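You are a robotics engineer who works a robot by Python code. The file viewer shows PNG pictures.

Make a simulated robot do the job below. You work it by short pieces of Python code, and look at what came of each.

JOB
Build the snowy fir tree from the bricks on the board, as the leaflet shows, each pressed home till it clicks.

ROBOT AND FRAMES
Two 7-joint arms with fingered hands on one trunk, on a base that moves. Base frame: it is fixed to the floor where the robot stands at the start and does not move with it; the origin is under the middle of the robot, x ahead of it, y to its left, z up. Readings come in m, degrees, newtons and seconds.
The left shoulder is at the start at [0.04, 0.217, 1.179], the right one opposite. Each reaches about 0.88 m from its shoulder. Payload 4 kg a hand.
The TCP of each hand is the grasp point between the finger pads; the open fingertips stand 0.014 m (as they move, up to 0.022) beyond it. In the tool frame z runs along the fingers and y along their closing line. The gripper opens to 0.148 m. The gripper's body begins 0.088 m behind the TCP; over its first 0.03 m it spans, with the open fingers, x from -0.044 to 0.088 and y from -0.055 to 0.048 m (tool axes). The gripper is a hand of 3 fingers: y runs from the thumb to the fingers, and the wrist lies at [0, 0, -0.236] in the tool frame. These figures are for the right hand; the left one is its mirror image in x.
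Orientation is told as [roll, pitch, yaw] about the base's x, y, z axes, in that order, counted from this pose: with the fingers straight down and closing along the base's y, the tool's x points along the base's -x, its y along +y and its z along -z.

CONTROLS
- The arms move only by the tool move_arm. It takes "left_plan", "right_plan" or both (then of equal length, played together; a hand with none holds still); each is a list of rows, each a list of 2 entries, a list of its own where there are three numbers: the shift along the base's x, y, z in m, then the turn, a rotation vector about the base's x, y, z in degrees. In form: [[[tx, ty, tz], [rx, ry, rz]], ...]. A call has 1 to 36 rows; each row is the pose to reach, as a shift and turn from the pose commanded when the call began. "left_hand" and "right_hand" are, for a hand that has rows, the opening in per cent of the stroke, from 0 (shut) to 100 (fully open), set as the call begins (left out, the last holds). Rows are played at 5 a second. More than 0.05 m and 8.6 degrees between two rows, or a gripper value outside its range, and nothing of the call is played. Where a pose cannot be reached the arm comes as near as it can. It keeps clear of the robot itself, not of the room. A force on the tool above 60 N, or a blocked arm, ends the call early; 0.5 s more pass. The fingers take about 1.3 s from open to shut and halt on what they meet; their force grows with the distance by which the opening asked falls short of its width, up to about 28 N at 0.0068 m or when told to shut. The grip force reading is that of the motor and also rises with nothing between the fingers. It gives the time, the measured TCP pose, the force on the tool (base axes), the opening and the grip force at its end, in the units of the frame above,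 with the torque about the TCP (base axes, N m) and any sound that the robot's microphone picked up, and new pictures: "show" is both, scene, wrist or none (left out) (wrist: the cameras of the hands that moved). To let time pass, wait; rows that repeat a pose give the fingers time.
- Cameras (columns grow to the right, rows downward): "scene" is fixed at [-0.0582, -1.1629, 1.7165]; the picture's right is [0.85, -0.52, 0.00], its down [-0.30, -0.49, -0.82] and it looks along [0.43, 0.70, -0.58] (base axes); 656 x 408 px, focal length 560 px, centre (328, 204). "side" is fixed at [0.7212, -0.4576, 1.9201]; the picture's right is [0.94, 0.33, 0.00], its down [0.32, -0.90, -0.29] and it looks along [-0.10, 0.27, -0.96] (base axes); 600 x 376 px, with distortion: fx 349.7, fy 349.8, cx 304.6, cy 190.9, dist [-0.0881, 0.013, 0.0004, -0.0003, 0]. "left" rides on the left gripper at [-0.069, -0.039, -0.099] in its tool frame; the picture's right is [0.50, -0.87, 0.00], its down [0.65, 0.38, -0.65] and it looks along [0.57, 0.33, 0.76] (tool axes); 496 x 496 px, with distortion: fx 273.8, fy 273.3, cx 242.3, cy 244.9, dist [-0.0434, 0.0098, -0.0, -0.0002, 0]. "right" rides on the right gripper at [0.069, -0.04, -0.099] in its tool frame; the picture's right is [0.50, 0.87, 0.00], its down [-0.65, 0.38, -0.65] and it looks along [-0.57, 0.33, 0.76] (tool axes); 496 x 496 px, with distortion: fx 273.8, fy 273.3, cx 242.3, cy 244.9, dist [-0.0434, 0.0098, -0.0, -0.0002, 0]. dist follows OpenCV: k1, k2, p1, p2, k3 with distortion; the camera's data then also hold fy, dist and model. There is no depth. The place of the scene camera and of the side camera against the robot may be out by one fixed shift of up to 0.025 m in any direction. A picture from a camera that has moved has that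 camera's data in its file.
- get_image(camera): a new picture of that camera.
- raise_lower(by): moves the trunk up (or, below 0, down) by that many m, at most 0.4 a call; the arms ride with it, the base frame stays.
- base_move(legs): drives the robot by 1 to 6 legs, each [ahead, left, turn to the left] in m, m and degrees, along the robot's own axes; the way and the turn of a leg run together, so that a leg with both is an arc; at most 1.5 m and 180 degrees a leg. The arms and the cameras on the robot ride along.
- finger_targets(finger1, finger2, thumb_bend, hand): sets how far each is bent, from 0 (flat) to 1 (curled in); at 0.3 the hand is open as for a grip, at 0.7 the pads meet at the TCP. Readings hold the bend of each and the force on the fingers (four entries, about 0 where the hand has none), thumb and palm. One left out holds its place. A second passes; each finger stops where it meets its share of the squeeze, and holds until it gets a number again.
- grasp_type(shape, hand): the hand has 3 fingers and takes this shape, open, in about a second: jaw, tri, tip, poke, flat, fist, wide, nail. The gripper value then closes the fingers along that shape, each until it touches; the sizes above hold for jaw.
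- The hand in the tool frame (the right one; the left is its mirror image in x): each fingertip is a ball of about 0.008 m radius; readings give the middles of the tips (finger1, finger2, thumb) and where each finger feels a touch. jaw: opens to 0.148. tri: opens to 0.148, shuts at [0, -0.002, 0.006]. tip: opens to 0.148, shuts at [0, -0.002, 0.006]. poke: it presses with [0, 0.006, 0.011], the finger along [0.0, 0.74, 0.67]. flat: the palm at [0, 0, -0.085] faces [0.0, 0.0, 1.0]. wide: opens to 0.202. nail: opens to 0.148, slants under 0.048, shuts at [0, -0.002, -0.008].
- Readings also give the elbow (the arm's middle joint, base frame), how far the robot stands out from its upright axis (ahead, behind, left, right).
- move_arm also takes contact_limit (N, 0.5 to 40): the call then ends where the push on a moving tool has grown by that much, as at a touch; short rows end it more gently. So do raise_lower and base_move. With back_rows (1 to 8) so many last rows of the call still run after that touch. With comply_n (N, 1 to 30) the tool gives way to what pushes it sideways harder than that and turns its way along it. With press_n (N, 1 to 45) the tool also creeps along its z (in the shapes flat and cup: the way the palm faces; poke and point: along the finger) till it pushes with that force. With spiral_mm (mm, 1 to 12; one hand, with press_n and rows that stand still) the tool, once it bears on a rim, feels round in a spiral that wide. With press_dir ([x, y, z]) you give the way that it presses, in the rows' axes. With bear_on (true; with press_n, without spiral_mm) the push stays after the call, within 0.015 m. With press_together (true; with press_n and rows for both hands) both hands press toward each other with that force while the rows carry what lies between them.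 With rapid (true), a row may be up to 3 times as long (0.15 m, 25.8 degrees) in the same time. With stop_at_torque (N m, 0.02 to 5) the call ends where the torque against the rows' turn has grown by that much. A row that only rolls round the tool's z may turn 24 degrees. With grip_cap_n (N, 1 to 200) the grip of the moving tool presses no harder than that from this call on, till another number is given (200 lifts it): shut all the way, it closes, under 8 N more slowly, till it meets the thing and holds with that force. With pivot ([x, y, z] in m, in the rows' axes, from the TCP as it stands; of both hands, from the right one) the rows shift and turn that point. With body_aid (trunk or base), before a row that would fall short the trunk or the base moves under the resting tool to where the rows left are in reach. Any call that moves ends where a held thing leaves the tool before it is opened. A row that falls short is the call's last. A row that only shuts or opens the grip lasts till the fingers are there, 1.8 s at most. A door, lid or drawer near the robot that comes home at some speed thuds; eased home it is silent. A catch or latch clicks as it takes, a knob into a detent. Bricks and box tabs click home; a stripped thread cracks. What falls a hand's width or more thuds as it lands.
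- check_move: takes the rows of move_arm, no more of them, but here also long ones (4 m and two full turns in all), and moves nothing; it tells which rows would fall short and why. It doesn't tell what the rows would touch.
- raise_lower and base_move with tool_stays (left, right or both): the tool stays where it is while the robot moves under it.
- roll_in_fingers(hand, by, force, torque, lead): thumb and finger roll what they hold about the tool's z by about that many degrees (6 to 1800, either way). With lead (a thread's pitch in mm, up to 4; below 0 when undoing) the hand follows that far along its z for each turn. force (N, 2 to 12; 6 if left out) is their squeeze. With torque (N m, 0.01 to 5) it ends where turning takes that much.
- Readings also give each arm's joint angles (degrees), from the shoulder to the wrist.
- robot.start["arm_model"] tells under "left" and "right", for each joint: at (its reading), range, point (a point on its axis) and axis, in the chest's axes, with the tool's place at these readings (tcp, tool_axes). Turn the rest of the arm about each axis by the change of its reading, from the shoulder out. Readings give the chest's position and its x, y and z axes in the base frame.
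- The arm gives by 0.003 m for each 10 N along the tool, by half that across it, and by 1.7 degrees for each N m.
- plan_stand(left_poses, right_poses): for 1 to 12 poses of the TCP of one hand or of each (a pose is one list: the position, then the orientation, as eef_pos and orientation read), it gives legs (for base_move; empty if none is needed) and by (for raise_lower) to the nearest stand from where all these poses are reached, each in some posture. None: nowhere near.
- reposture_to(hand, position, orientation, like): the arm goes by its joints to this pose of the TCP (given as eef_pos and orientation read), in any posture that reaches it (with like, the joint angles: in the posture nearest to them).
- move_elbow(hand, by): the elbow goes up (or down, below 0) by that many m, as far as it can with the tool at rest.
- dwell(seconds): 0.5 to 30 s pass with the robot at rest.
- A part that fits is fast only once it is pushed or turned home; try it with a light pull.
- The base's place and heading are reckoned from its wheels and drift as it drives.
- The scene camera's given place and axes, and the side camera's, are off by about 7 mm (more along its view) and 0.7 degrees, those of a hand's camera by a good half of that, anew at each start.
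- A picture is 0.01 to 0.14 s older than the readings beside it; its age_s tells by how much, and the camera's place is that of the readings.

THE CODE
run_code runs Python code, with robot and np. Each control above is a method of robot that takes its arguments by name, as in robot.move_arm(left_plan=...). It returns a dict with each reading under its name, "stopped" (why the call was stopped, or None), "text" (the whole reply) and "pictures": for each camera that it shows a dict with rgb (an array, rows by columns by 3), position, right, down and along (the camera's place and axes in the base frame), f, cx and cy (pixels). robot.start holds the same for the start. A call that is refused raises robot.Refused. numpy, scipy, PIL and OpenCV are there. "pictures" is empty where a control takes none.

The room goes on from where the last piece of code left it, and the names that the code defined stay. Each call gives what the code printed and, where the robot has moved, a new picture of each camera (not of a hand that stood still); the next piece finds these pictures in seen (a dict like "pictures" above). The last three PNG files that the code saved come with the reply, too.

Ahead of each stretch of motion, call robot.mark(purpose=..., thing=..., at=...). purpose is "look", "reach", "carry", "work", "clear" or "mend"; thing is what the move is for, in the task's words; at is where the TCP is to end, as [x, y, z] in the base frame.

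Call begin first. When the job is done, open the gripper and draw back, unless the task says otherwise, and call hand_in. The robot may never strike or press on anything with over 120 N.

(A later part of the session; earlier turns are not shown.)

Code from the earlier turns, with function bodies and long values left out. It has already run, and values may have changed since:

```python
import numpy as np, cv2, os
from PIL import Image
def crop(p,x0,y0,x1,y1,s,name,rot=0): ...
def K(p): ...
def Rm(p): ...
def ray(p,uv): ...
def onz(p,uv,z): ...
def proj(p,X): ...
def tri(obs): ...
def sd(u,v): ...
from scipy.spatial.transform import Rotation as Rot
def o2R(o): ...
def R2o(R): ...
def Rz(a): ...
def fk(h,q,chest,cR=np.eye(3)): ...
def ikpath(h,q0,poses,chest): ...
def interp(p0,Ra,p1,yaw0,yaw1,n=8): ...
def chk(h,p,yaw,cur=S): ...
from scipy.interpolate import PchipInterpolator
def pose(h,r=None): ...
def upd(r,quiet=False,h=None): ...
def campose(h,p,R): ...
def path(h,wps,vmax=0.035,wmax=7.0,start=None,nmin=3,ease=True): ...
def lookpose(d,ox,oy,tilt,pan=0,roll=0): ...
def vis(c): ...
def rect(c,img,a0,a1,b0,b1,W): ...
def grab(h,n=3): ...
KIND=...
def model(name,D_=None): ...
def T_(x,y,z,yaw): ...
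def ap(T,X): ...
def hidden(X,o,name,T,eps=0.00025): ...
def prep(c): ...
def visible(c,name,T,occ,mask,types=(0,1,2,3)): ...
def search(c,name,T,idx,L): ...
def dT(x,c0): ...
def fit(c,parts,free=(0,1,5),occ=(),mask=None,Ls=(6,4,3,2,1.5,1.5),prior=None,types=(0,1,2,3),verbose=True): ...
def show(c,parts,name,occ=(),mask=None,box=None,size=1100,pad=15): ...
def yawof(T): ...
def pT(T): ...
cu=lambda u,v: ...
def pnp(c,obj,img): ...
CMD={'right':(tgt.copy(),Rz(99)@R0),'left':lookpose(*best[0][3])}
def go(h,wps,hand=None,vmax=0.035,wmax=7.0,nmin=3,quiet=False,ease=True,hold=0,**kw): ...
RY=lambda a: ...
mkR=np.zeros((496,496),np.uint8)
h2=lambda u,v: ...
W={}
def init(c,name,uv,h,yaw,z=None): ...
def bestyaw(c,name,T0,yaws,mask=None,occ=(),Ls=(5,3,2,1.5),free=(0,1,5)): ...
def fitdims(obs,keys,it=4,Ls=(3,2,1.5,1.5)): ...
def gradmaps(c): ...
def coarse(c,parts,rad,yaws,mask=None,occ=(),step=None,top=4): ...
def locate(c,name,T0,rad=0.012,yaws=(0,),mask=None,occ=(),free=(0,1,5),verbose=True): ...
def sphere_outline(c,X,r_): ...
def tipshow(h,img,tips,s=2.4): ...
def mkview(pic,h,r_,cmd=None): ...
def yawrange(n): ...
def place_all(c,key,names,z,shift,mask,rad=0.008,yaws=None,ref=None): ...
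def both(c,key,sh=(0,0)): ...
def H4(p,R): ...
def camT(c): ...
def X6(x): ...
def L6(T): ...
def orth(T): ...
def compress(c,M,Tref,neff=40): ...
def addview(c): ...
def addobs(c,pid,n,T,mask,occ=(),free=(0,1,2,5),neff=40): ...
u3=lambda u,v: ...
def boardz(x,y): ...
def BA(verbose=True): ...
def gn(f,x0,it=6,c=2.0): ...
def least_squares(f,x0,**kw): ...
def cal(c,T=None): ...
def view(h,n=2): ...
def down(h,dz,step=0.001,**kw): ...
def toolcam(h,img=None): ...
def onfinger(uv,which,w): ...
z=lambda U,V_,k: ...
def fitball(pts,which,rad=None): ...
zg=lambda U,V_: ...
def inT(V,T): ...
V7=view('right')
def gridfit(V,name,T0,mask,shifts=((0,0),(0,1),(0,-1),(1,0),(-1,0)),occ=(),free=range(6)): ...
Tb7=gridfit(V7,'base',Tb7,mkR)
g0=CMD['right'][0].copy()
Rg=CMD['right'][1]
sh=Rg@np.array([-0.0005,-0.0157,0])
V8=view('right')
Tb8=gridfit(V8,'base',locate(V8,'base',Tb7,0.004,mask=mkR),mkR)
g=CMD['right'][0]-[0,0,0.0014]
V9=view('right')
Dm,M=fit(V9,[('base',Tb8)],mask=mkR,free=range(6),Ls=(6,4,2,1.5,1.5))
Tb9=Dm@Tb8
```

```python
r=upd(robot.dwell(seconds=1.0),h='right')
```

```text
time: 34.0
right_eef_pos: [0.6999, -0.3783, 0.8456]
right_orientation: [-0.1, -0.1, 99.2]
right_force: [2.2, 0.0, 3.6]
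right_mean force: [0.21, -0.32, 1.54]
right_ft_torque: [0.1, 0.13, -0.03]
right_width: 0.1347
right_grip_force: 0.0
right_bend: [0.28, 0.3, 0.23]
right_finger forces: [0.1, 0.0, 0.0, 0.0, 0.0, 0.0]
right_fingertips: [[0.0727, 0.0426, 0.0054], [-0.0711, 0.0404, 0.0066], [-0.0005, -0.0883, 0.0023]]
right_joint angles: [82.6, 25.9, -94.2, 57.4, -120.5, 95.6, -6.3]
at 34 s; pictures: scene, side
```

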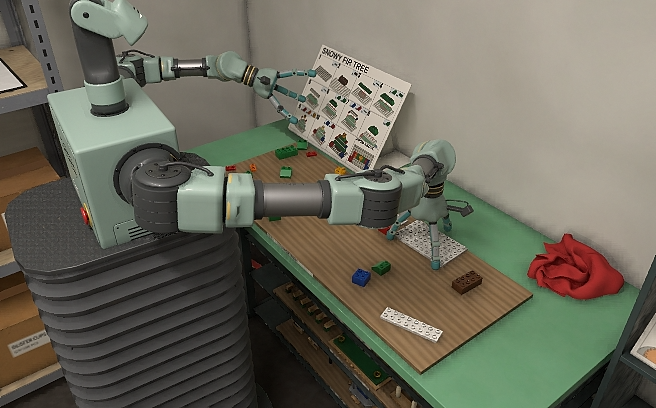

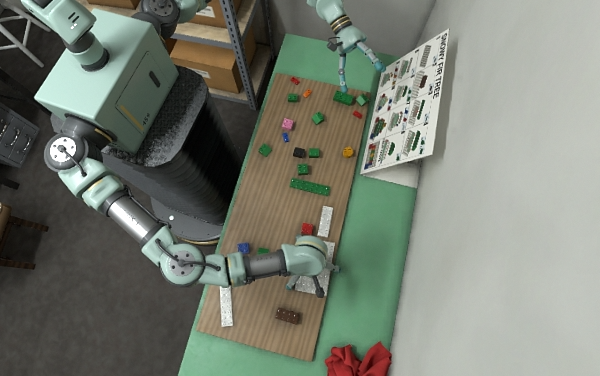

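```python
robot.mark(purpose='reach',thing='the white 6x10 base plate',at=list(g))
r=upd(robot.move_arm(right_plan=[[[0,0,0],[0,0,0]]],grip_cap_n=200),h='right')
r=upd(robot.finger_targets(finger1=0.334,finger2=0.334,thumb_bend=0.335,hand='right'),h='right')
V9=view('right')
Dm,M=fit(V9,[('base',Tb8)],mask=mkR,free=range(6),Ls=(6,4,2,1.5,1.5));Tb9=Dm@Tb8;print('in tool',pT(inT(V9,Tb9)))
```

```text
time: 34.8
right_eef_pos: [0.6997, -0.3782, 0.8458]
right_orientation: [-0.1, 0.0, 99.2]
right_force: [-0.4, -0.1, 4.1]
right_mean force: [0.51, -0.19, 2.62]
right_ft_torque: [0.07, 0.19, -0.02]
right_width: 0.1197
right_grip_force: 0.0
right_bend: [0.33, 0.33, 0.32]
right_finger forces: [0.1, 0.0, 0.1, 0.1, 0.1, 0.1]
right_fingertips: [[0.0667, 0.0372, 0.0061], [-0.0665, 0.0394, 0.0056], [-0.0002, -0.079, 0.006]]
right_joint angles: [82.7, 25.8, -94.3, 57.3, -120.5, 95.7, -6.3]
right joints allow a turn about the tool's z of: [190.0, -170.0]
time: 35.8
right_eef_pos: [0.6997, -0.3782, 0.8459]
right_orientation: [-0.1, 0.0, 99.2]
right_force: [0.9, -0.6, 5.3]
right_mean force: [-0.02, -0.19, 2.96]
right_ft_torque: [0.04, 0.17, -0.03]
right_width: 0.1174
right_grip_force: 0.0
right_bend: [0.33, 0.33, 0.33]
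right_finger forces: [0.1, 0.1, 0.0, 0.0, 0.0, 0.0]
right_fingertips: [[0.066, 0.038, 0.0066], [-0.0661, 0.0388, 0.0065], [0.0001, -0.0755, 0.0058]]
right_joint angles: [82.7, 25.8, -94.3, 57.3, -120.5, 95.7, -6.3]
fit base n 1361 / 1387 med 0.17 d mm [-2.46  0.28  0.65] deg [-0.   -0.01  0.07] sd [0.01 0.01 0.02 0.42 0.65 0.23]
in tool (0.0006 -0.0189 0.0147) yaw -0.09 tilt [-0.02 -0.14]
at 36 s; pictures: scene, right, side
```

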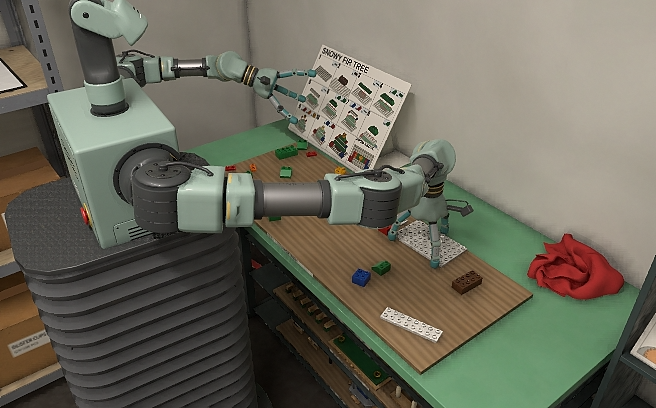

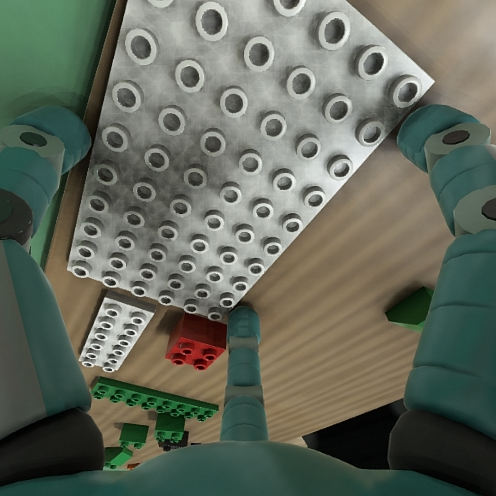

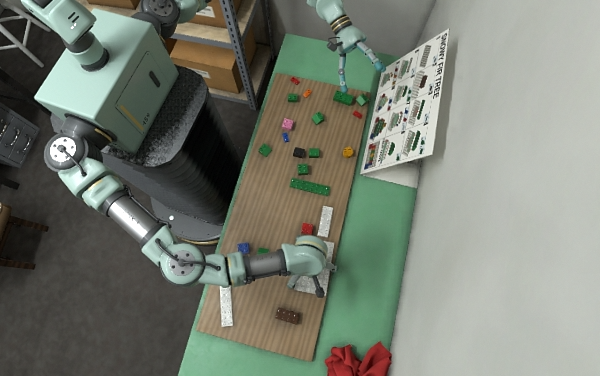

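```python
r=upd(robot.finger_targets(thumb_bend=0.352,hand='right'),h='right')
V9=view('right')
Dm,M=fit(V9,[('base',Tb9)],mask=mkR,free=range(6),Ls=(6,4,2,1.5,1.5));Tb9=Dm@Tb9;print('in tool',pT(inT(V9,Tb9)))
```

```text
time: 36.9
right_eef_pos: [0.6999, -0.3781, 0.8459]
right_orientation: [-0.1, 0.0, 99.2]
right_force: [0.8, 0.2, 3.7]
right_mean force: [0.46, 0.1, 3.46]
right_ft_torque: [0.0, 0.14, -0.01]
right_width: 0.1156
right_grip_force: 0.0
right_bend: [0.33, 0.33, 0.34]
right_finger forces: [0.1, 0.0, 0.0, 0.0, 0.1, 0.0]
right_fingertips: [[0.066, 0.038, 0.0066], [-0.0658, 0.039, 0.0056], [0.0, -0.0735, 0.005]]
right_joint angles: [82.7, 25.9, -94.3, 57.4, -120.6, 95.6, -6.3]
fit base n 1367 / 1384 med 0.17 d mm [-0.9   0.12 -1.2 ] deg [-0.14 -0.02 -0.05] sd [0.01 0.01 0.02 0.42 0.66 0.23]
in tool (0.0007 -0.0179 0.0148) yaw -0.11 tilt [-0.02 -0.23]
at 37 s; pictures: scene, side
```

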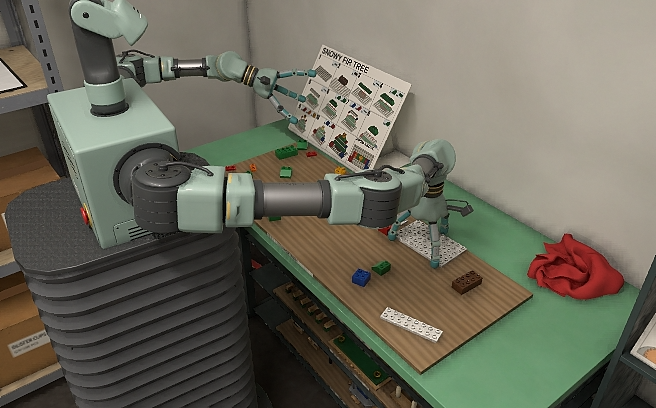

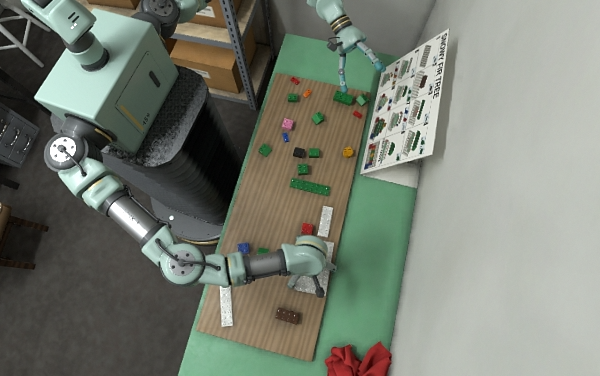

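```python
r=upd(robot.finger_targets(thumb_bend=0.378,hand='right'),h='right')
V9=view('right')
Dm,M=fit(V9,[('base',Tb9)],mask=mkR,free=range(6),Ls=(6,4,2,1.5,1.5));Tb9=Dm@Tb9;print('in tool',pT(inT(V9,Tb9)))
```

```text
time: 37.7
right_eef_pos: [0.7003, -0.3787, 0.8454]
right_orientation: [-0.4, 0.0, 99.2]
right_force: [0.5, 0.7, 3.6]
right_mean force: [1.18, -0.15, 3.48]
right_ft_torque: [0.05, -0.03, -0.01]
right_width: 0.113
right_grip_force: 0.2
right_bend: [0.33, 0.33, 0.35]
right_finger forces: [0.1, 0.0, 0.0, 0.1, 0.1, 0.0]
right_fingertips: [[0.066, 0.038, 0.0066], [-0.0658, 0.039, 0.0056], [0.0003, -0.072, 0.0059]]
right_joint angles: [82.7, 26.0, -94.2, 57.7, -120.7, 95.4, -6.0]
fit base n 1358 / 1387 med 0.18 d mm [-0.38 -0.59  0.81] deg [-0.07 -0.01  0.04] sd [0.01 0.01 0.02 0.43 0.67 0.23]
in tool (0.0006 -0.0160 0.0152) yaw -0.13 tilt [-0.  -0.5]
at 38 s; pictures: scene, side
```

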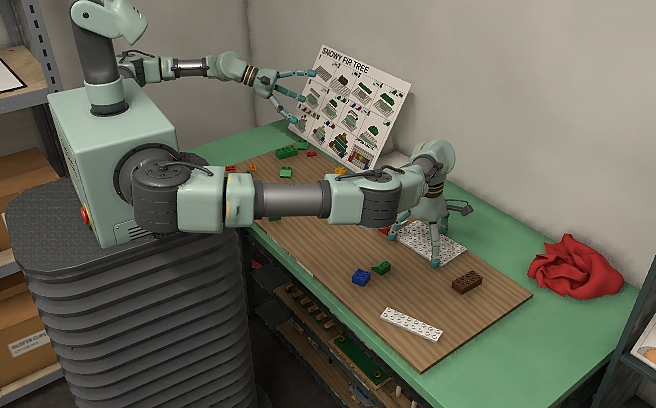

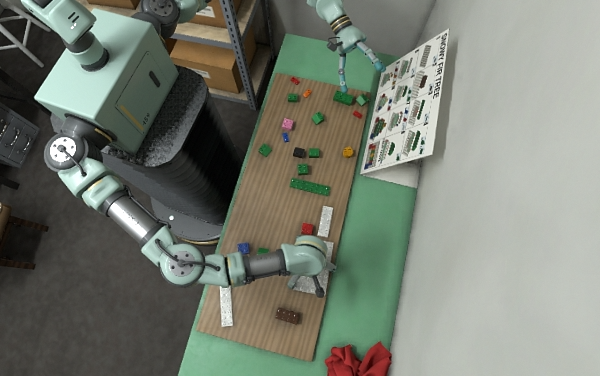

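```python
r=upd(robot.finger_targets(thumb_bend=0.41,hand='right'),h='right')
V9=view('right')
Dm,M=fit(V9,[('base',Tb9)],mask=mkR,free=range(6),Ls=(6,4,2,1.5,1.5));Tb9=Dm@Tb9;print('in tool',pT(inT(V9,Tb9)))
crop(V9,0,60,496,380,3,'a.png')
```

```text
time: 38.7
right_eef_pos: [0.7014, -0.3801, 0.8455]
right_orientation: [-0.9, -0.1, 99.0]
right_force: [0.5, -1.1, 5.9]
right_mean force: [0.77, -0.75, 6.0]
right_ft_torque: [0.08, -0.25, -0.06]
right_width: 0.1039
right_grip_force: 1.7
right_bend: [0.33, 0.33, 0.39]
right_finger forces: [0.0, 0.2, 0.0, 0.0, 2.6, 0.1]
right_fingertips: [[0.066, 0.038, 0.0066], [-0.0658, 0.039, 0.0056], [0.0012, -0.0611, 0.0054]]
right_touch: [-, -, [0.0003, -0.0607, 0.0088]]
right_joint angles: [82.6, 26.3, -94.0, 58.0, -120.8, 95.0, -5.5]
fit base n 1333 / 1387 med 0.17 d mm [-1.18 -0.23  0.1 ] deg [0.02 0.01 0.04] sd [0.01 0.01 0.02 0.43 0.68 0.24]
in tool (-0.0005 -0.0153 0.0156) yaw -0.30 tilt [-0.04 -0.85]
at 39 s; pictures: scene, right, side, a.png
```

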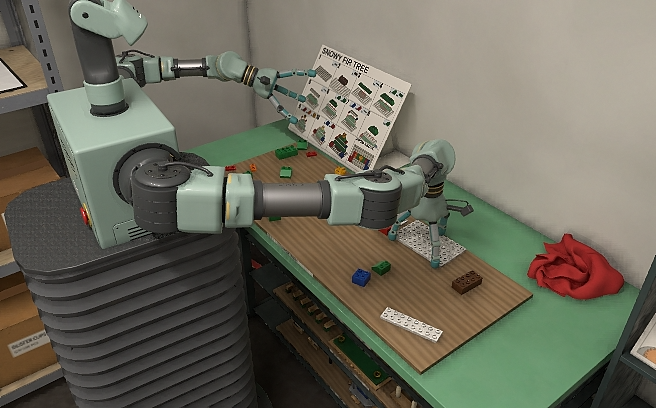

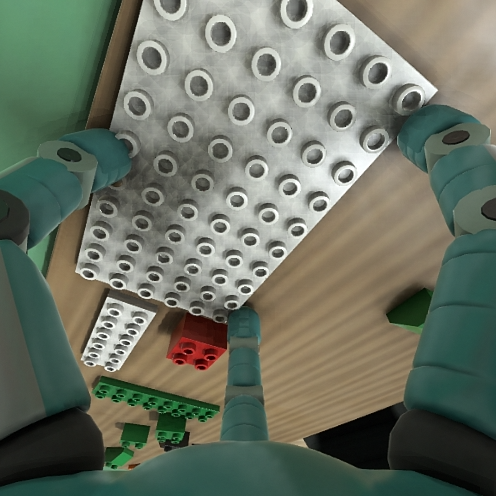

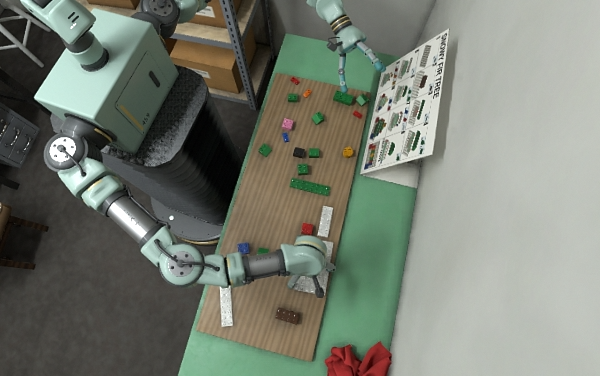

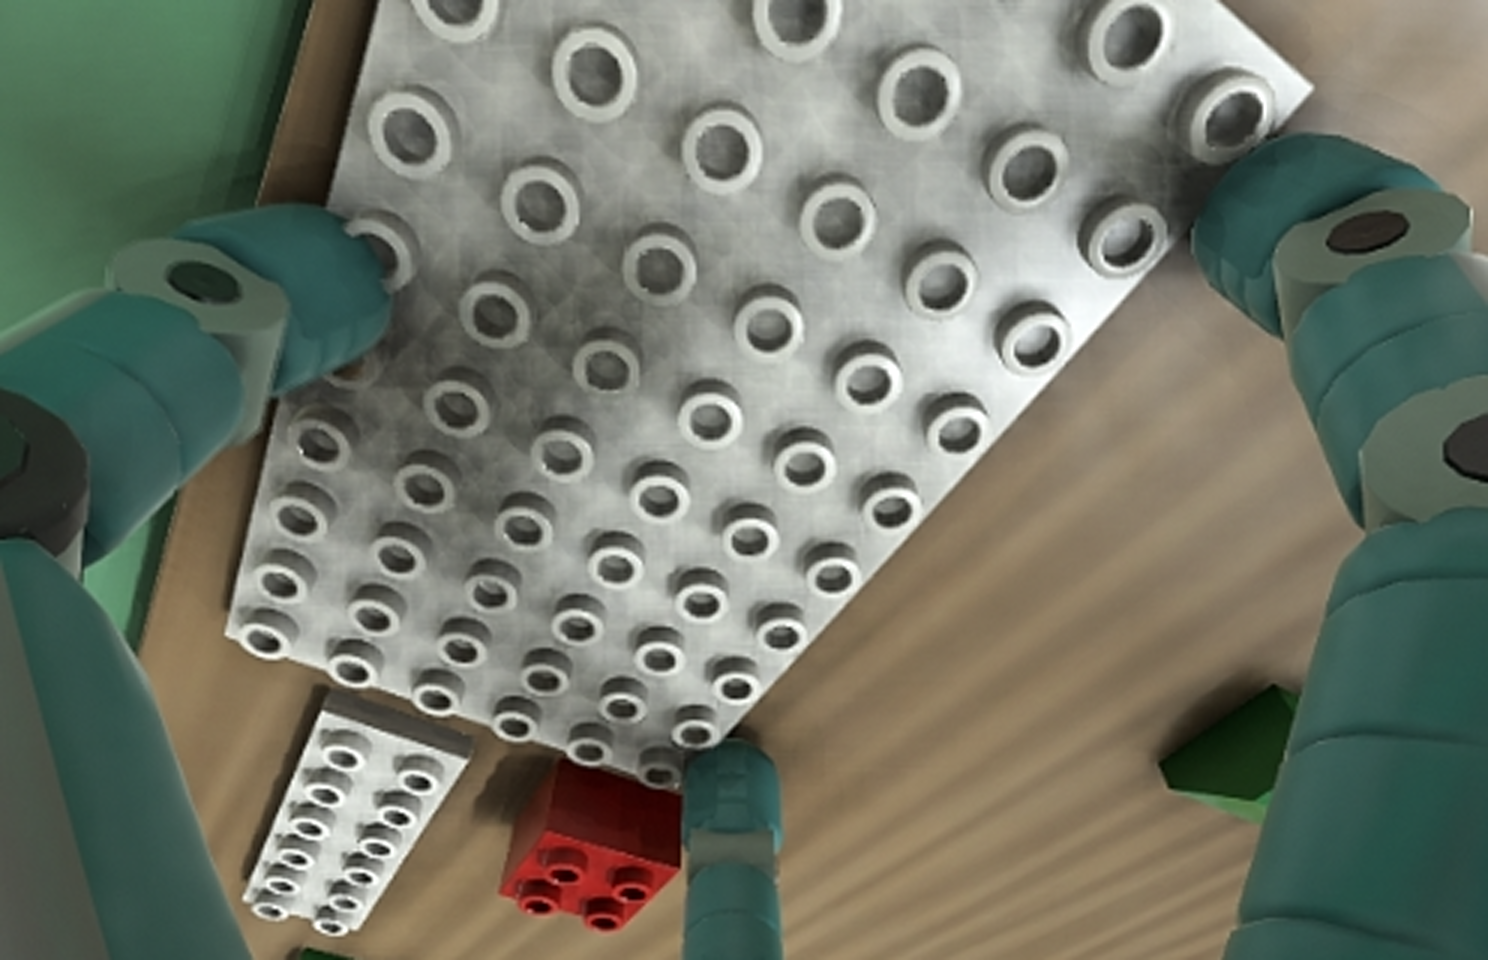

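```python
z3=lambda U,V_:((U+.5)/3-.5,60+(V_+.5)/3-.5)
print('thumb cap',onfinger(z3(205,281),'t',0.009),'f1 cap',onfinger(z3(1367,231),'f',0.009),'f1 mid',onfinger(z3(1500,450),'f',0.009))
print('thumb',fitball([z3(*p) for p in[(290,204),(325,212),(385,275),(391,305),(378,340)]],'t',10),fitball([z3(*p) for p in[(290,204),(325,212),(385,275),(391,305),(378,340)]],'t'))
print('f1',fitball([z3(*p) for p in[(1310,133),(1260,148),(1215,185),(1193,235),(1200,265)]],'f',10))
crop(V9,0,100,170,260,7,'a.png')
for k in('scene','side'):
    im=np.mean([robot.get_image(camera=k)['pictures'][k]['rgb'] for i in range(4)],0).astype(np.uint8)
    if k=='scene': crop(im,375,190,475,280,11,'b.png')
    else: crop(im,280,225,350,315,11,'c.png')
```

```text
thumb cap [ 65.1927 -17.0633] f1 cap [ 75.3401 -17.8081] f1 mid [ 66.6336 -49.1045]
thumb (array([61.5,  3.6]), np.float64(0.17)) (array([61.6,  2.9, 10.3]), np.float64(0.16))
f1 (array([77.7,  3.2]), np.float64(0.22))
at 39 s; pictures: a.png, b.png, c.png
```

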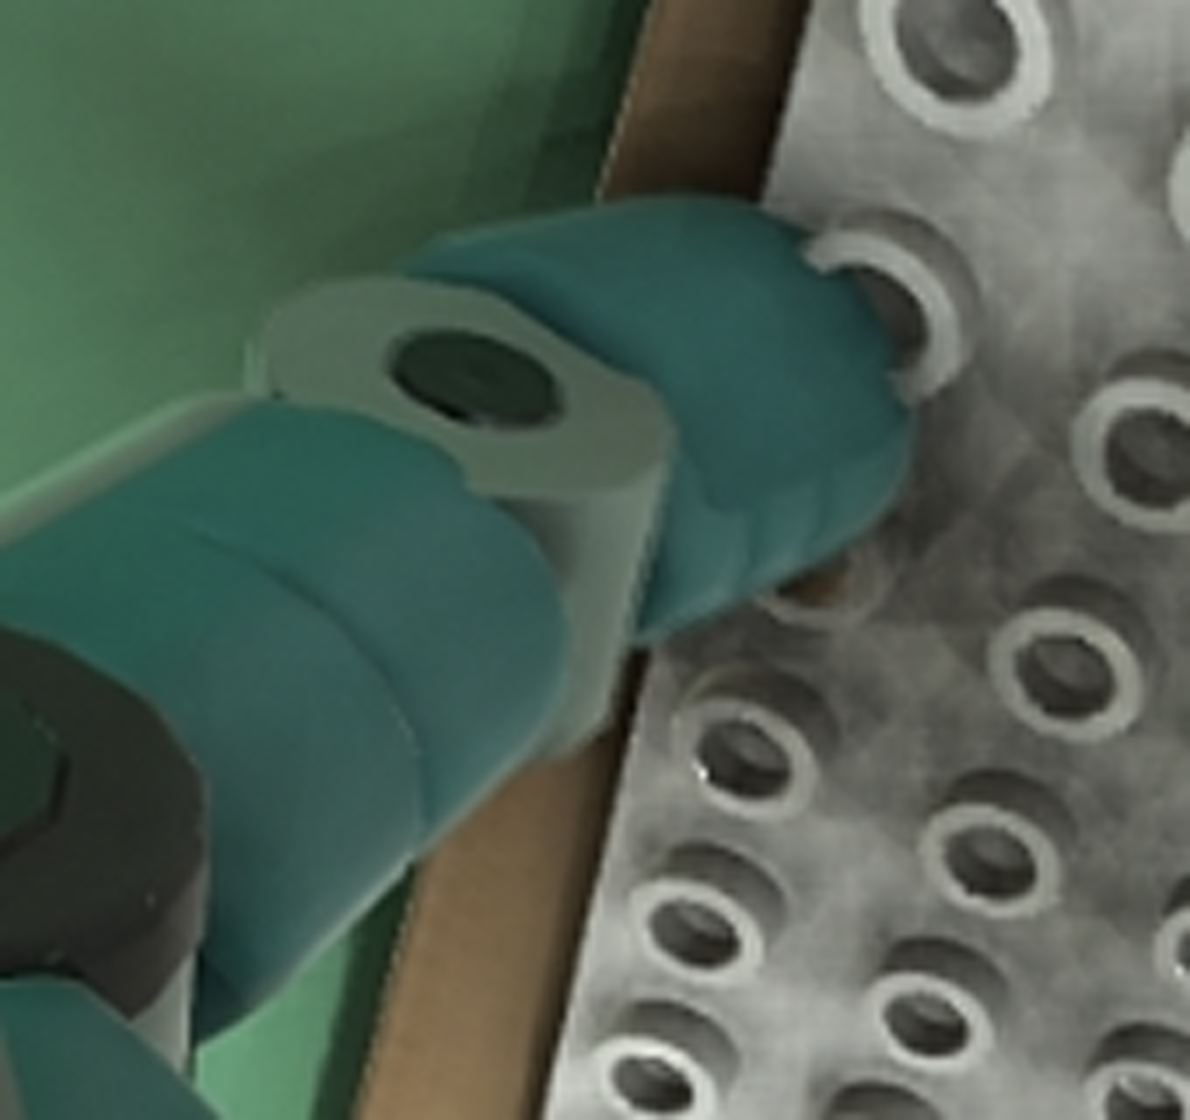

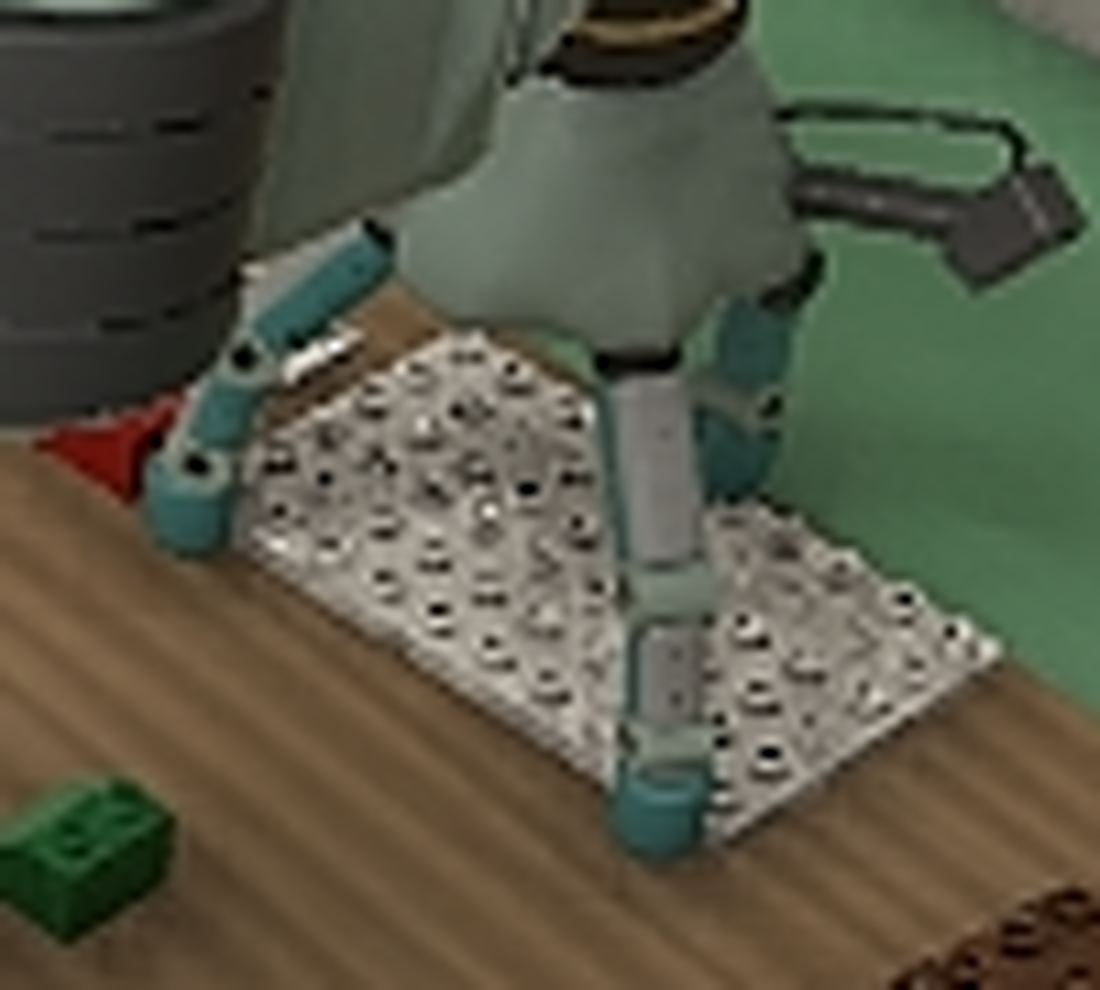

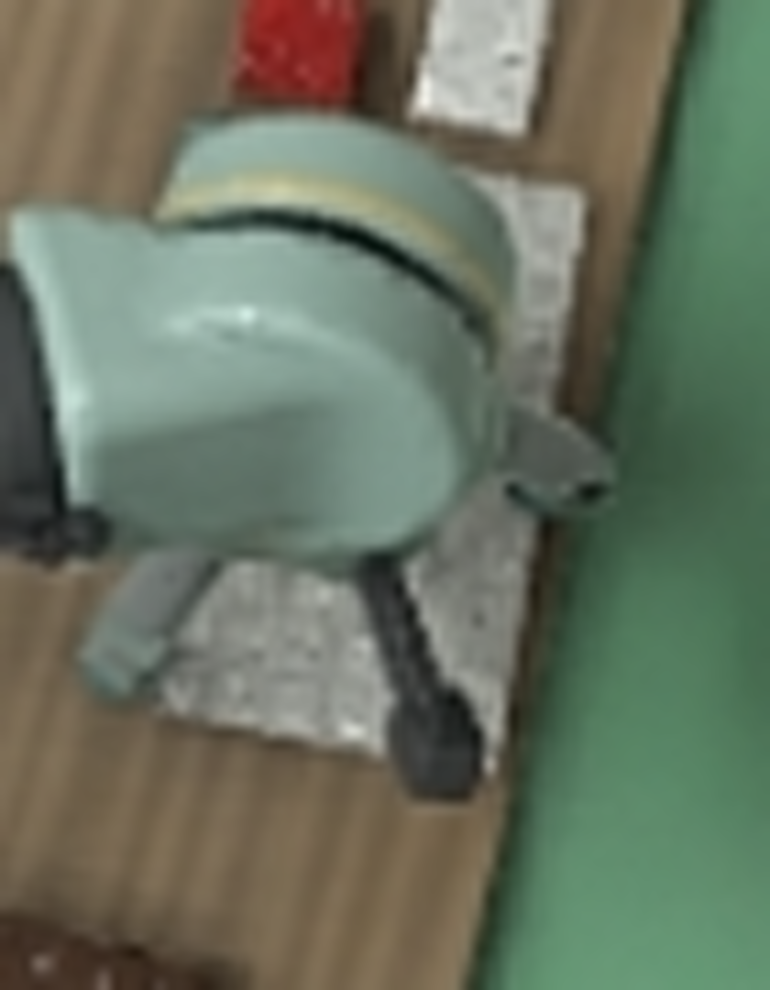

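```python
r=upd(robot.dwell(seconds=1.0),h='right')
V10=view('right')
Dm,M=fit(V10,[('base',Tb9)],mask=mkR,free=range(6),Ls=(6,4,2,1.5,1.5));Tb10=Dm@Tb9;print('in tool',pT(inT(V10,Tb10)),pT(Tb10))
crop(V10,0,60,496,380,3,'a.png')
```

```text
time: 40.0
right_eef_pos: [0.7011, -0.3796, 0.8457]
right_orientation: [-0.9, -0.1, 99.1]
right_force: [-1.4, -1.7, 10.2]
right_mean force: [-1.14, -0.76, 6.54]
right_ft_torque: [0.09, -0.46, -0.09]
right_width: 0.1038
right_grip_force: 1.7
right_bend: [0.33, 0.33, 0.39]
right_finger forces: [0.1, 0.1, 0.1, 0.1, 2.7, 0.0]
right_fingertips: [[0.0658, 0.0394, 0.0065], [-0.0674, 0.0385, 0.0055], [0.0012, -0.0611, 0.0054]]
right_touch: [-, -, [0.0, -0.0599, 0.01]]
right_joint angles: [82.6, 26.2, -94.0, 58.1, -120.8, 95.0, -5.5]
fit base n 1333 / 1390 med 0.18 d mm [-0.38  0.5  -0.03] deg [ 0.02 -0.05 -0.11] sd [0.01 0.01 0.02 0.44 0.7  0.24]
in tool (-0.0008 -0.0152 0.0158) yaw -0.17 tilt [-0.02 -0.9 ] (0.7171 -0.3759 0.8315) yaw -80.86 tilt [-0.04  0.06]
at 40 s; pictures: scene, side, a.png
```

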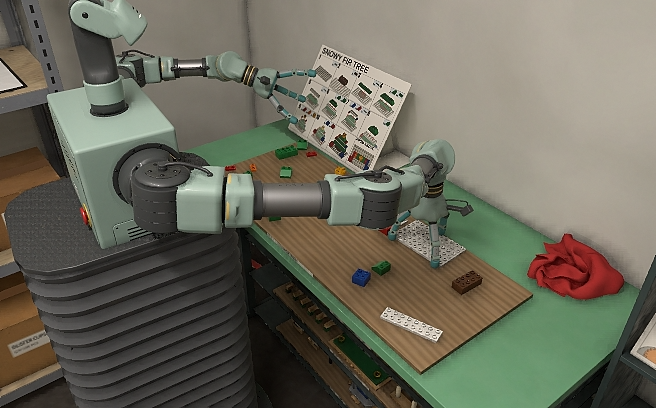

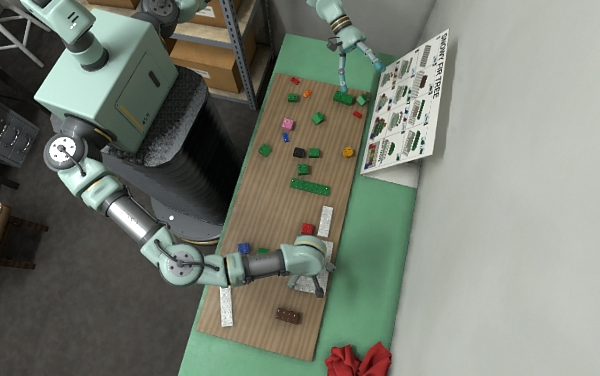

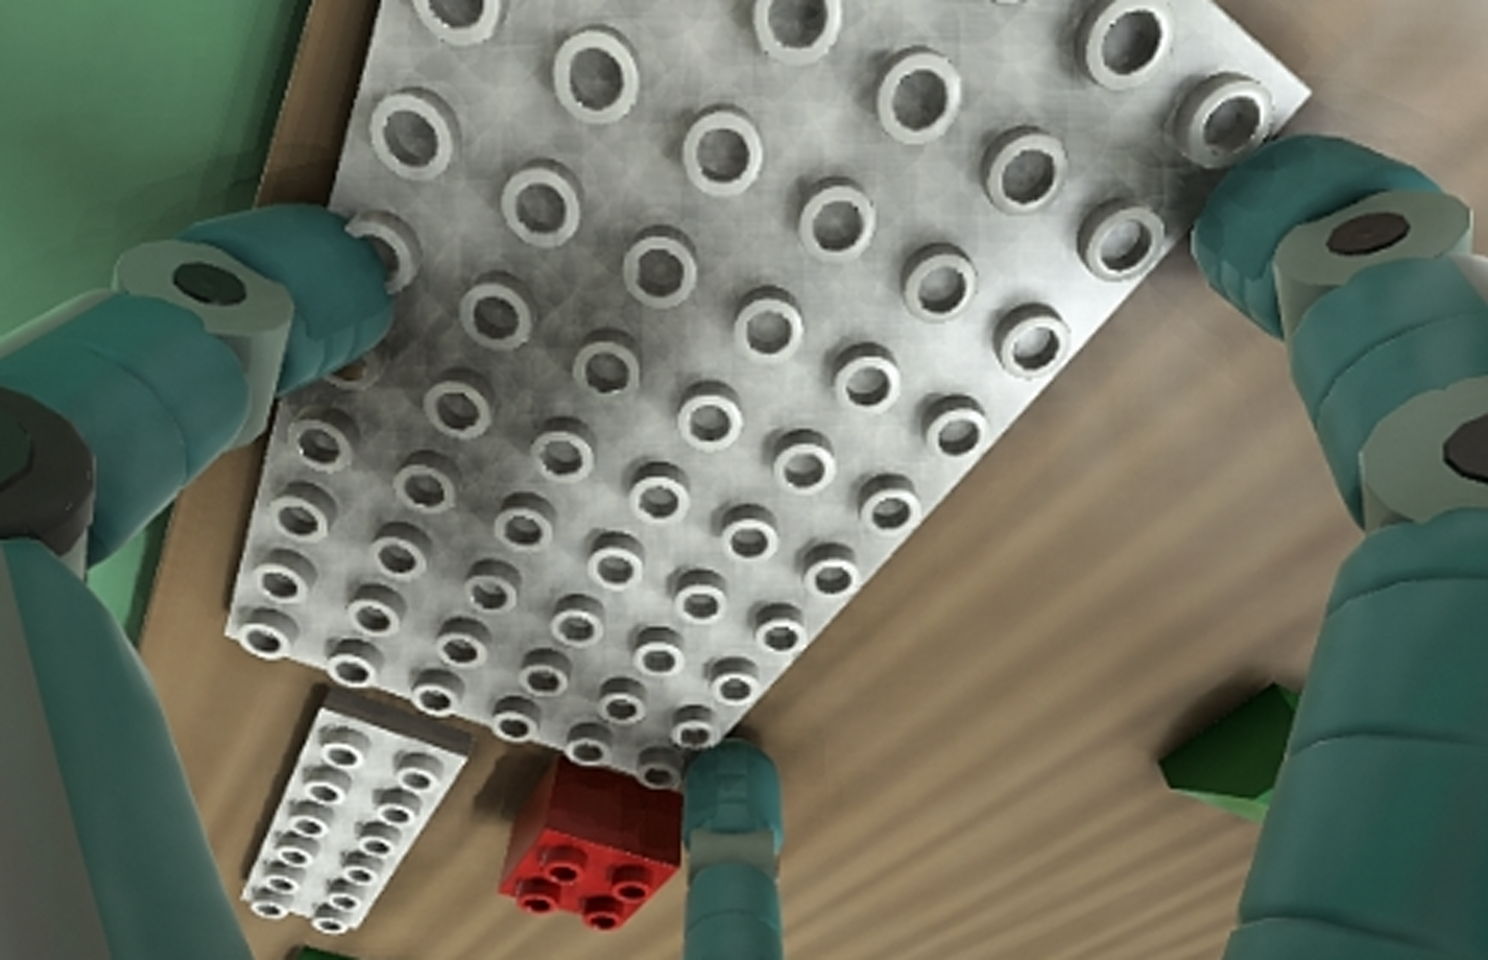

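```python
from scipy.optimize import minimize
def rect2(name,T):
    t,nx,ny=KIND[name];a,b=nx*.008,ny*.008
    return ap(T,np.array([[-a,-b,0],[a,-b,0],[a,b,0],[-a,b,0]]))[:,:2]
def pdist(A,B):
    """signed distance of two convex quads"""
    def pe(Pp,Q):
        a=Q;b=np.roll(Q,-1,0);d=b-a;t=np.clip(((Pp[:,None]-a)*d).sum(2)/(d*d).sum(1),0,1)
        return np.linalg.norm(Pp[:,None]-a-t[...,None]*d,axis=2).min()
    sep=-1e9
    for X,Y in((A,B),(B,A)):
        for k in range(2):
            n=X[k+1]-X[k];n/=np.linalg.norm(n);x=X@n;y=Y@n;sep=max(sep,y.min()-x.max(),x.min()-y.max())
    return sep if sep<=0 else min(pe(A,B),pe(B,A))
ONB=[n for n in W if not n.startswith('base')]
OBST={n:rect2(n,W[n]) for n in['red22','slopeF','blue22','brown','w26','g28','slopeD']}
s0=np.array([0.7175,-0.3765,99.14]);s1=np.array([0.500,-0.243,98.])
def trk(x,n=40):
    w=np.vstack([s0,x.reshape(-1,3)*[1e-3,1e-3,1],s1]);return PchipInterpolator(np.arange(len(w)),w)(np.linspace(0,len(w)-1,n))
def clr(q):
    A=rect2('base',T_(q[0],q[1],0,q[2]));return min(pdist(A,B) for B in OBST.values())
def cost(x):
    Q=trk(x);c=np.array([clr(q) for q in Q])*1e3
    return np.sum(np.maximum(0,8-c)**2)+0.02*np.sum(np.diff(Q*[1e3,1e3,1.2],axis=0)**2)+0.05*np.sum(np.diff(Q*[1e3,1e3,1.2],2,axis=0)**2)
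x0=np.array([[708,-395,112],[675,-392,135],[610,-336,139],[548,-280,136],[515,-255,118]],float).ravel()
o=minimize(cost,x0,method='L-BFGS-B',options=dict(maxiter=40,eps=0.05));Q=trk(o.x)
print(o.x.reshape(-1,3).round(1),np.round([clr(q)*1e3 for q in Q],1))
im=np.full((900,900,3),255,np.uint8);mp=lambda A:np.round(np.c_[(-A[:,1]-0.03)*1600,(0.88-A[:,0])*1600]).astype(np.int32)
for n,B in OBST.items(): cv2.fillPoly(im,[mp(B)],(200,0,0))
for q in Q[::2]: cv2.polylines(im,[mp(rect2('base',T_(q[0],q[1],0,q[2])))],True,(0,0,200),1)
cv2.polylines(im,[mp(np.array([[0.369,0.23],[0.713,0.27],[0.803,-0.635],[0.455,-0.668]]))],True,(120,80,0),2)
Image.fromarray(im).save('a.png')
```

```text
[[ 707.7 -395.7  112.1]
 [ 675.9 -392.9  136.2]
 [ 610.8 -335.3  135.8]
 [ 548.  -278.3  137.1]
 [ 515.  -255.1  118. ]] [ 9.9 15.3 19.8 21.9 22.9 22.8 22.4 20.9 18.8 17.  11.7  9.9  8.4  6.7  5.   5.7  5.5  6.   5.6  5.3  5.7  6.   6.   6.   5.9  6.   6.5 11.8 16.8
 21.4 25.9 32.2 30.3 31.8 32.5 31.2 29.8 28.  25.9 23.3]
at 40 s; pictures: a.png
```

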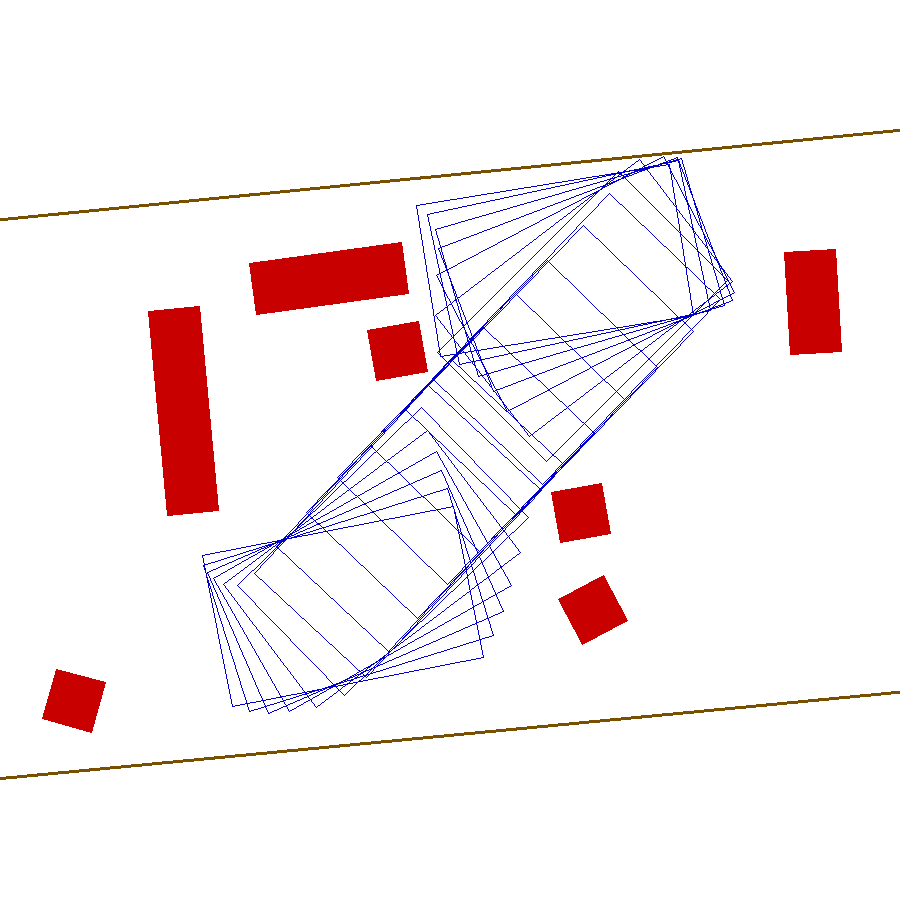

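```python
g=CMD['right'][0].copy();Rg=CMD['right'][1]
robot.mark(purpose='mend',thing='the hold on the white 6x10 base plate',at=list(g+[0,0,0.009]))
r=go('right',[(g+[0,0,0.017],Rg)],vmax=0.01,quiet=True)
r=go('right',[(g+[0,0,0.017],Rg)],hand=39,nmin=1,ease=False)
V11=view('right')
Tb11=gridfit(V11,'base',locate(V11,'base',T_(*Tb10[:2,3],0.8308,yawof(Tb10)),0.005,yaws=(-1,0,1),mask=mkR),mkR);print(pT(Tb11));print('in tool',pT(inT(V11,Tb11)))
show(V11,[('base',Tb11)],'a.png',box=[0,0,496,420]);
```

```text
time: 43.8
right_eef_pos: [0.7008, -0.3788, 0.8605]
right_orientation: [-0.1, 0.0, 99.2]
right_force: [0.2, 0.9, 0.5]
right_mean force: [-0.17, 0.03, 0.12]
right_ft_torque: [-0.01, -0.01, -0.03]
right_width: 0.0556
right_grip_force: 0.1
right_bend: [0.55, 0.55, 0.55]
right_finger forces: [0.0, 0.1, 0.1, 0.0, 0.0, 0.1]
right_fingertips: [[0.0318, 0.0176, 0.0057], [-0.0309, 0.0176, 0.0063], [0.0002, -0.0362, 0.0057]]
right_joint angles: [84.3, 26.5, -94.6, 58.8, -120.4, 97.0, -6.2]
right joints allow a turn about the tool's z of: [190.0, -170.0]
fit base n 1155 / 1425 med 0.24 d mm [ 0.19 -0.01  0.  ] deg [ 0.    0.   -0.14] sd [0.01 0.01 0.28]
[np.float64(0.67), np.float64(0.58), np.float64(0.56), np.float64(0.61), np.float64(0.57)]
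(0.7159 -0.3768 0.8311) yaw -80.98 tilt [0.05 0.09]
in tool (-0.0002 -0.0142 0.0302) yaw 0.05 tilt [ 0.04 -0.31]
at 44 s; pictures: scene, right, side, a.png
```

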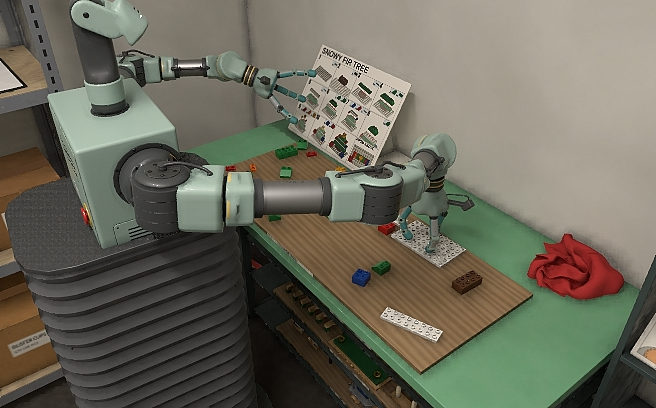

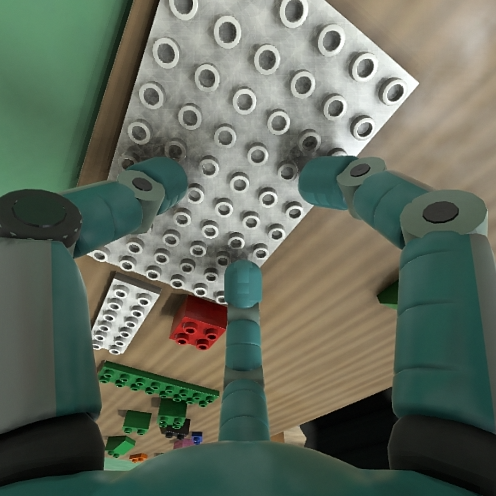

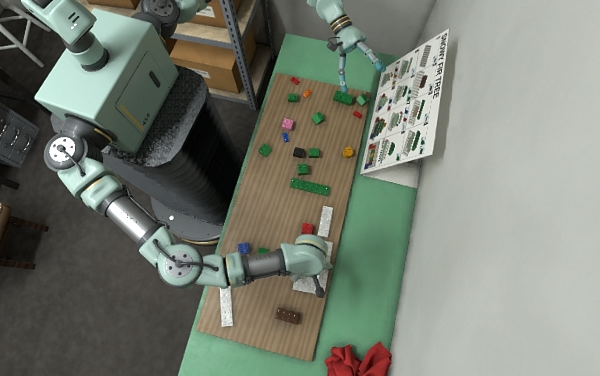

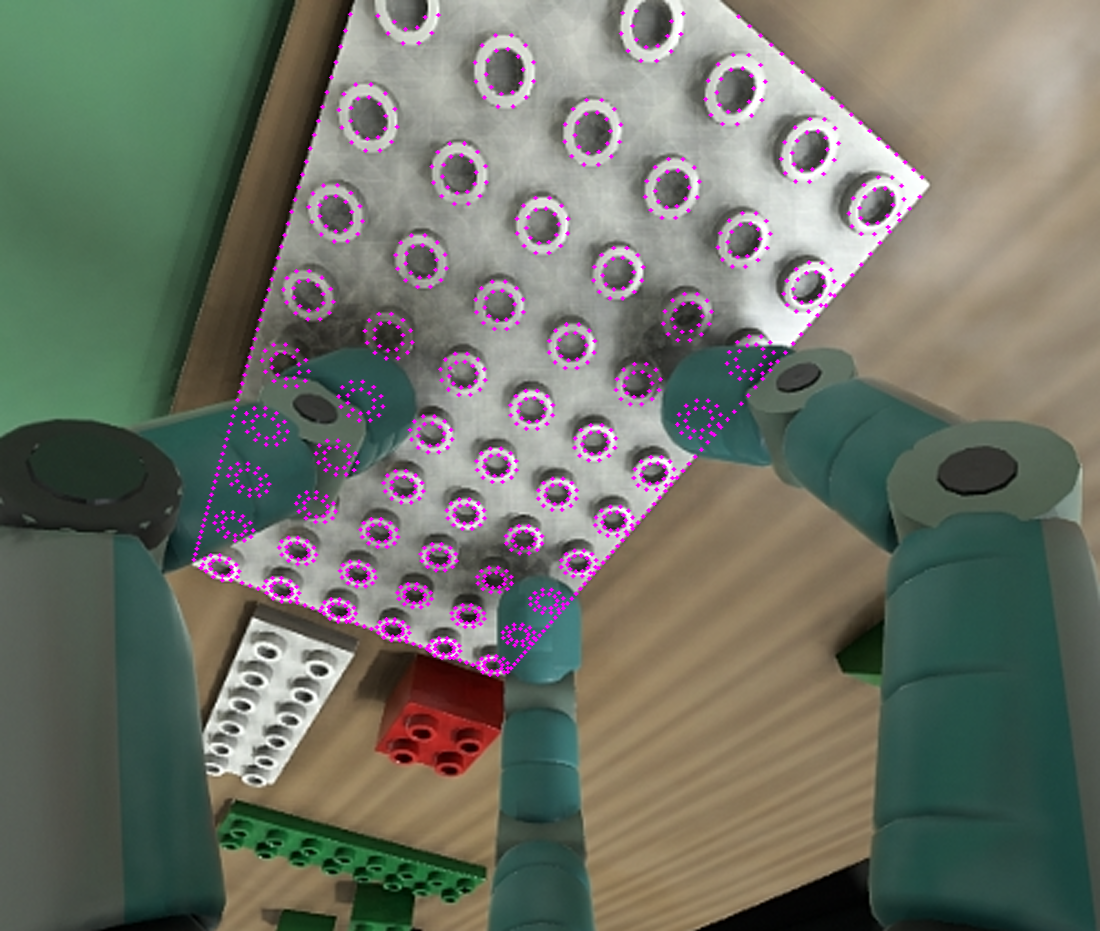

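```python
def rel_rows(Tstart,Ts):
    return [[list(map(float,T[:3,3]-Tstart[:3,3])),list(map(float,np.degrees(Rot.from_matrix(T[:3,:3]@Tstart[:3,:3].T).as_rotvec())))] for T in Ts]
def dragrows(Qs,Tplate,Ttool):
    A=T_(Tplate[0,3],Tplate[1,3],0,(yawof(Tplate)+360)%180);return rel_rows(Ttool,[T_(q[0],q[1],0,q[2])@np.linalg.inv(A)@Ttool for q in Qs])
Q=trk(o.x,61);Qa=Q[1:21:2].copy();Qa=np.vstack([Qa,Q[20]])
rows=[[[0,0,0],[0,0,0]]]*6+dragrows(Qa,Tb11,V11['Tt'])
print(np.round(np.array(rows)[:,0]*1e3,1)[6:].tolist(),np.round(np.array(rows)[:,1,2],1)[6:])
robot.mark(purpose='carry',thing='the white 6x10 base plate',at=[0.487,-0.245,0.851])
r=upd(robot.move_arm(right_plan=rows,press_n=8),h='right')
V12=view('right')
Tb12=gridfit(V12,'base',locate(V12,'base',T_(*Q[20][:2],0.8308,Q[20][2]-180),0.007,yaws=(-6,-4,-2,0,2),mask=mkR),mkR);print(pT(Tb12),Q[20]);print('in tool',pT(inT(V12,Tb12)))
show(V12,[('base',Tb12)],'a.png',box=[0,0,496,420]);
```

```text
[[1.5, -2.9, 0.0], [0.6, -9.0, 0.0], [-1.1, -14.4, 0.0], [-3.4, -18.7, 0.0], [-5.9, -21.4, 0.0], [-8.8, -22.5, -0.0], [-12.8, -23.5, 0.0], [-17.9, -24.4, 0.0], [-24.1, -24.9, 0.0], [-31.5, -24.6, 0.0], [-35.6, -24.2, 0.0]] [ 0.9  3.   5.4  8.3 11.4 15.1 20.8 27.2 33.  36.7 37.2]
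time: 47.8
right_eef_pos: [0.6658, -0.4045, 0.8531]
right_orientation: [-0.4, 0.6, 135.7]
right_force: [1.1, -1.1, 5.2]
right_ft_torque: [-0.18, -0.22, -0.12]
right_width: 0.0573
right_grip_force: 0.1
right_bend: [0.55, 0.54, 0.55]
right_finger forces: [0.0, 0.1, 0.0, 0.0, 0.0, 0.0]
right_fingertips: [[0.0318, 0.0176, 0.0057], [-0.0319, 0.0194, 0.0053], [-0.0002, -0.0364, 0.0062]]
right_joint angles: [85.4, 34.3, -98.6, 71.9, -118.6, 92.7, -35.3]
right joints allow a turn about the tool's z of: [230.0, -140.0]
fit base n 396 / 1397 med 0.78 d mm [-0.33 -0.37  0.  ] deg [0.   0.   0.25] sd [0.04 0.04 0.78]
[np.float64(0.1), np.float64(0.1), np.float64(0.09), np.float64(0.1), np.float64(0.09)]
(0.6943 -0.3792 0.8307) yaw -47.40 tilt [ 0.34 -0.1 ] [  0.6759  -0.3929 136.2002]
in tool (0.0027 -0.0359 0.0220) yaw 3.07 tilt [ 0.95 -0.55]
at 48 s; pictures: scene, right, side, a.png
```

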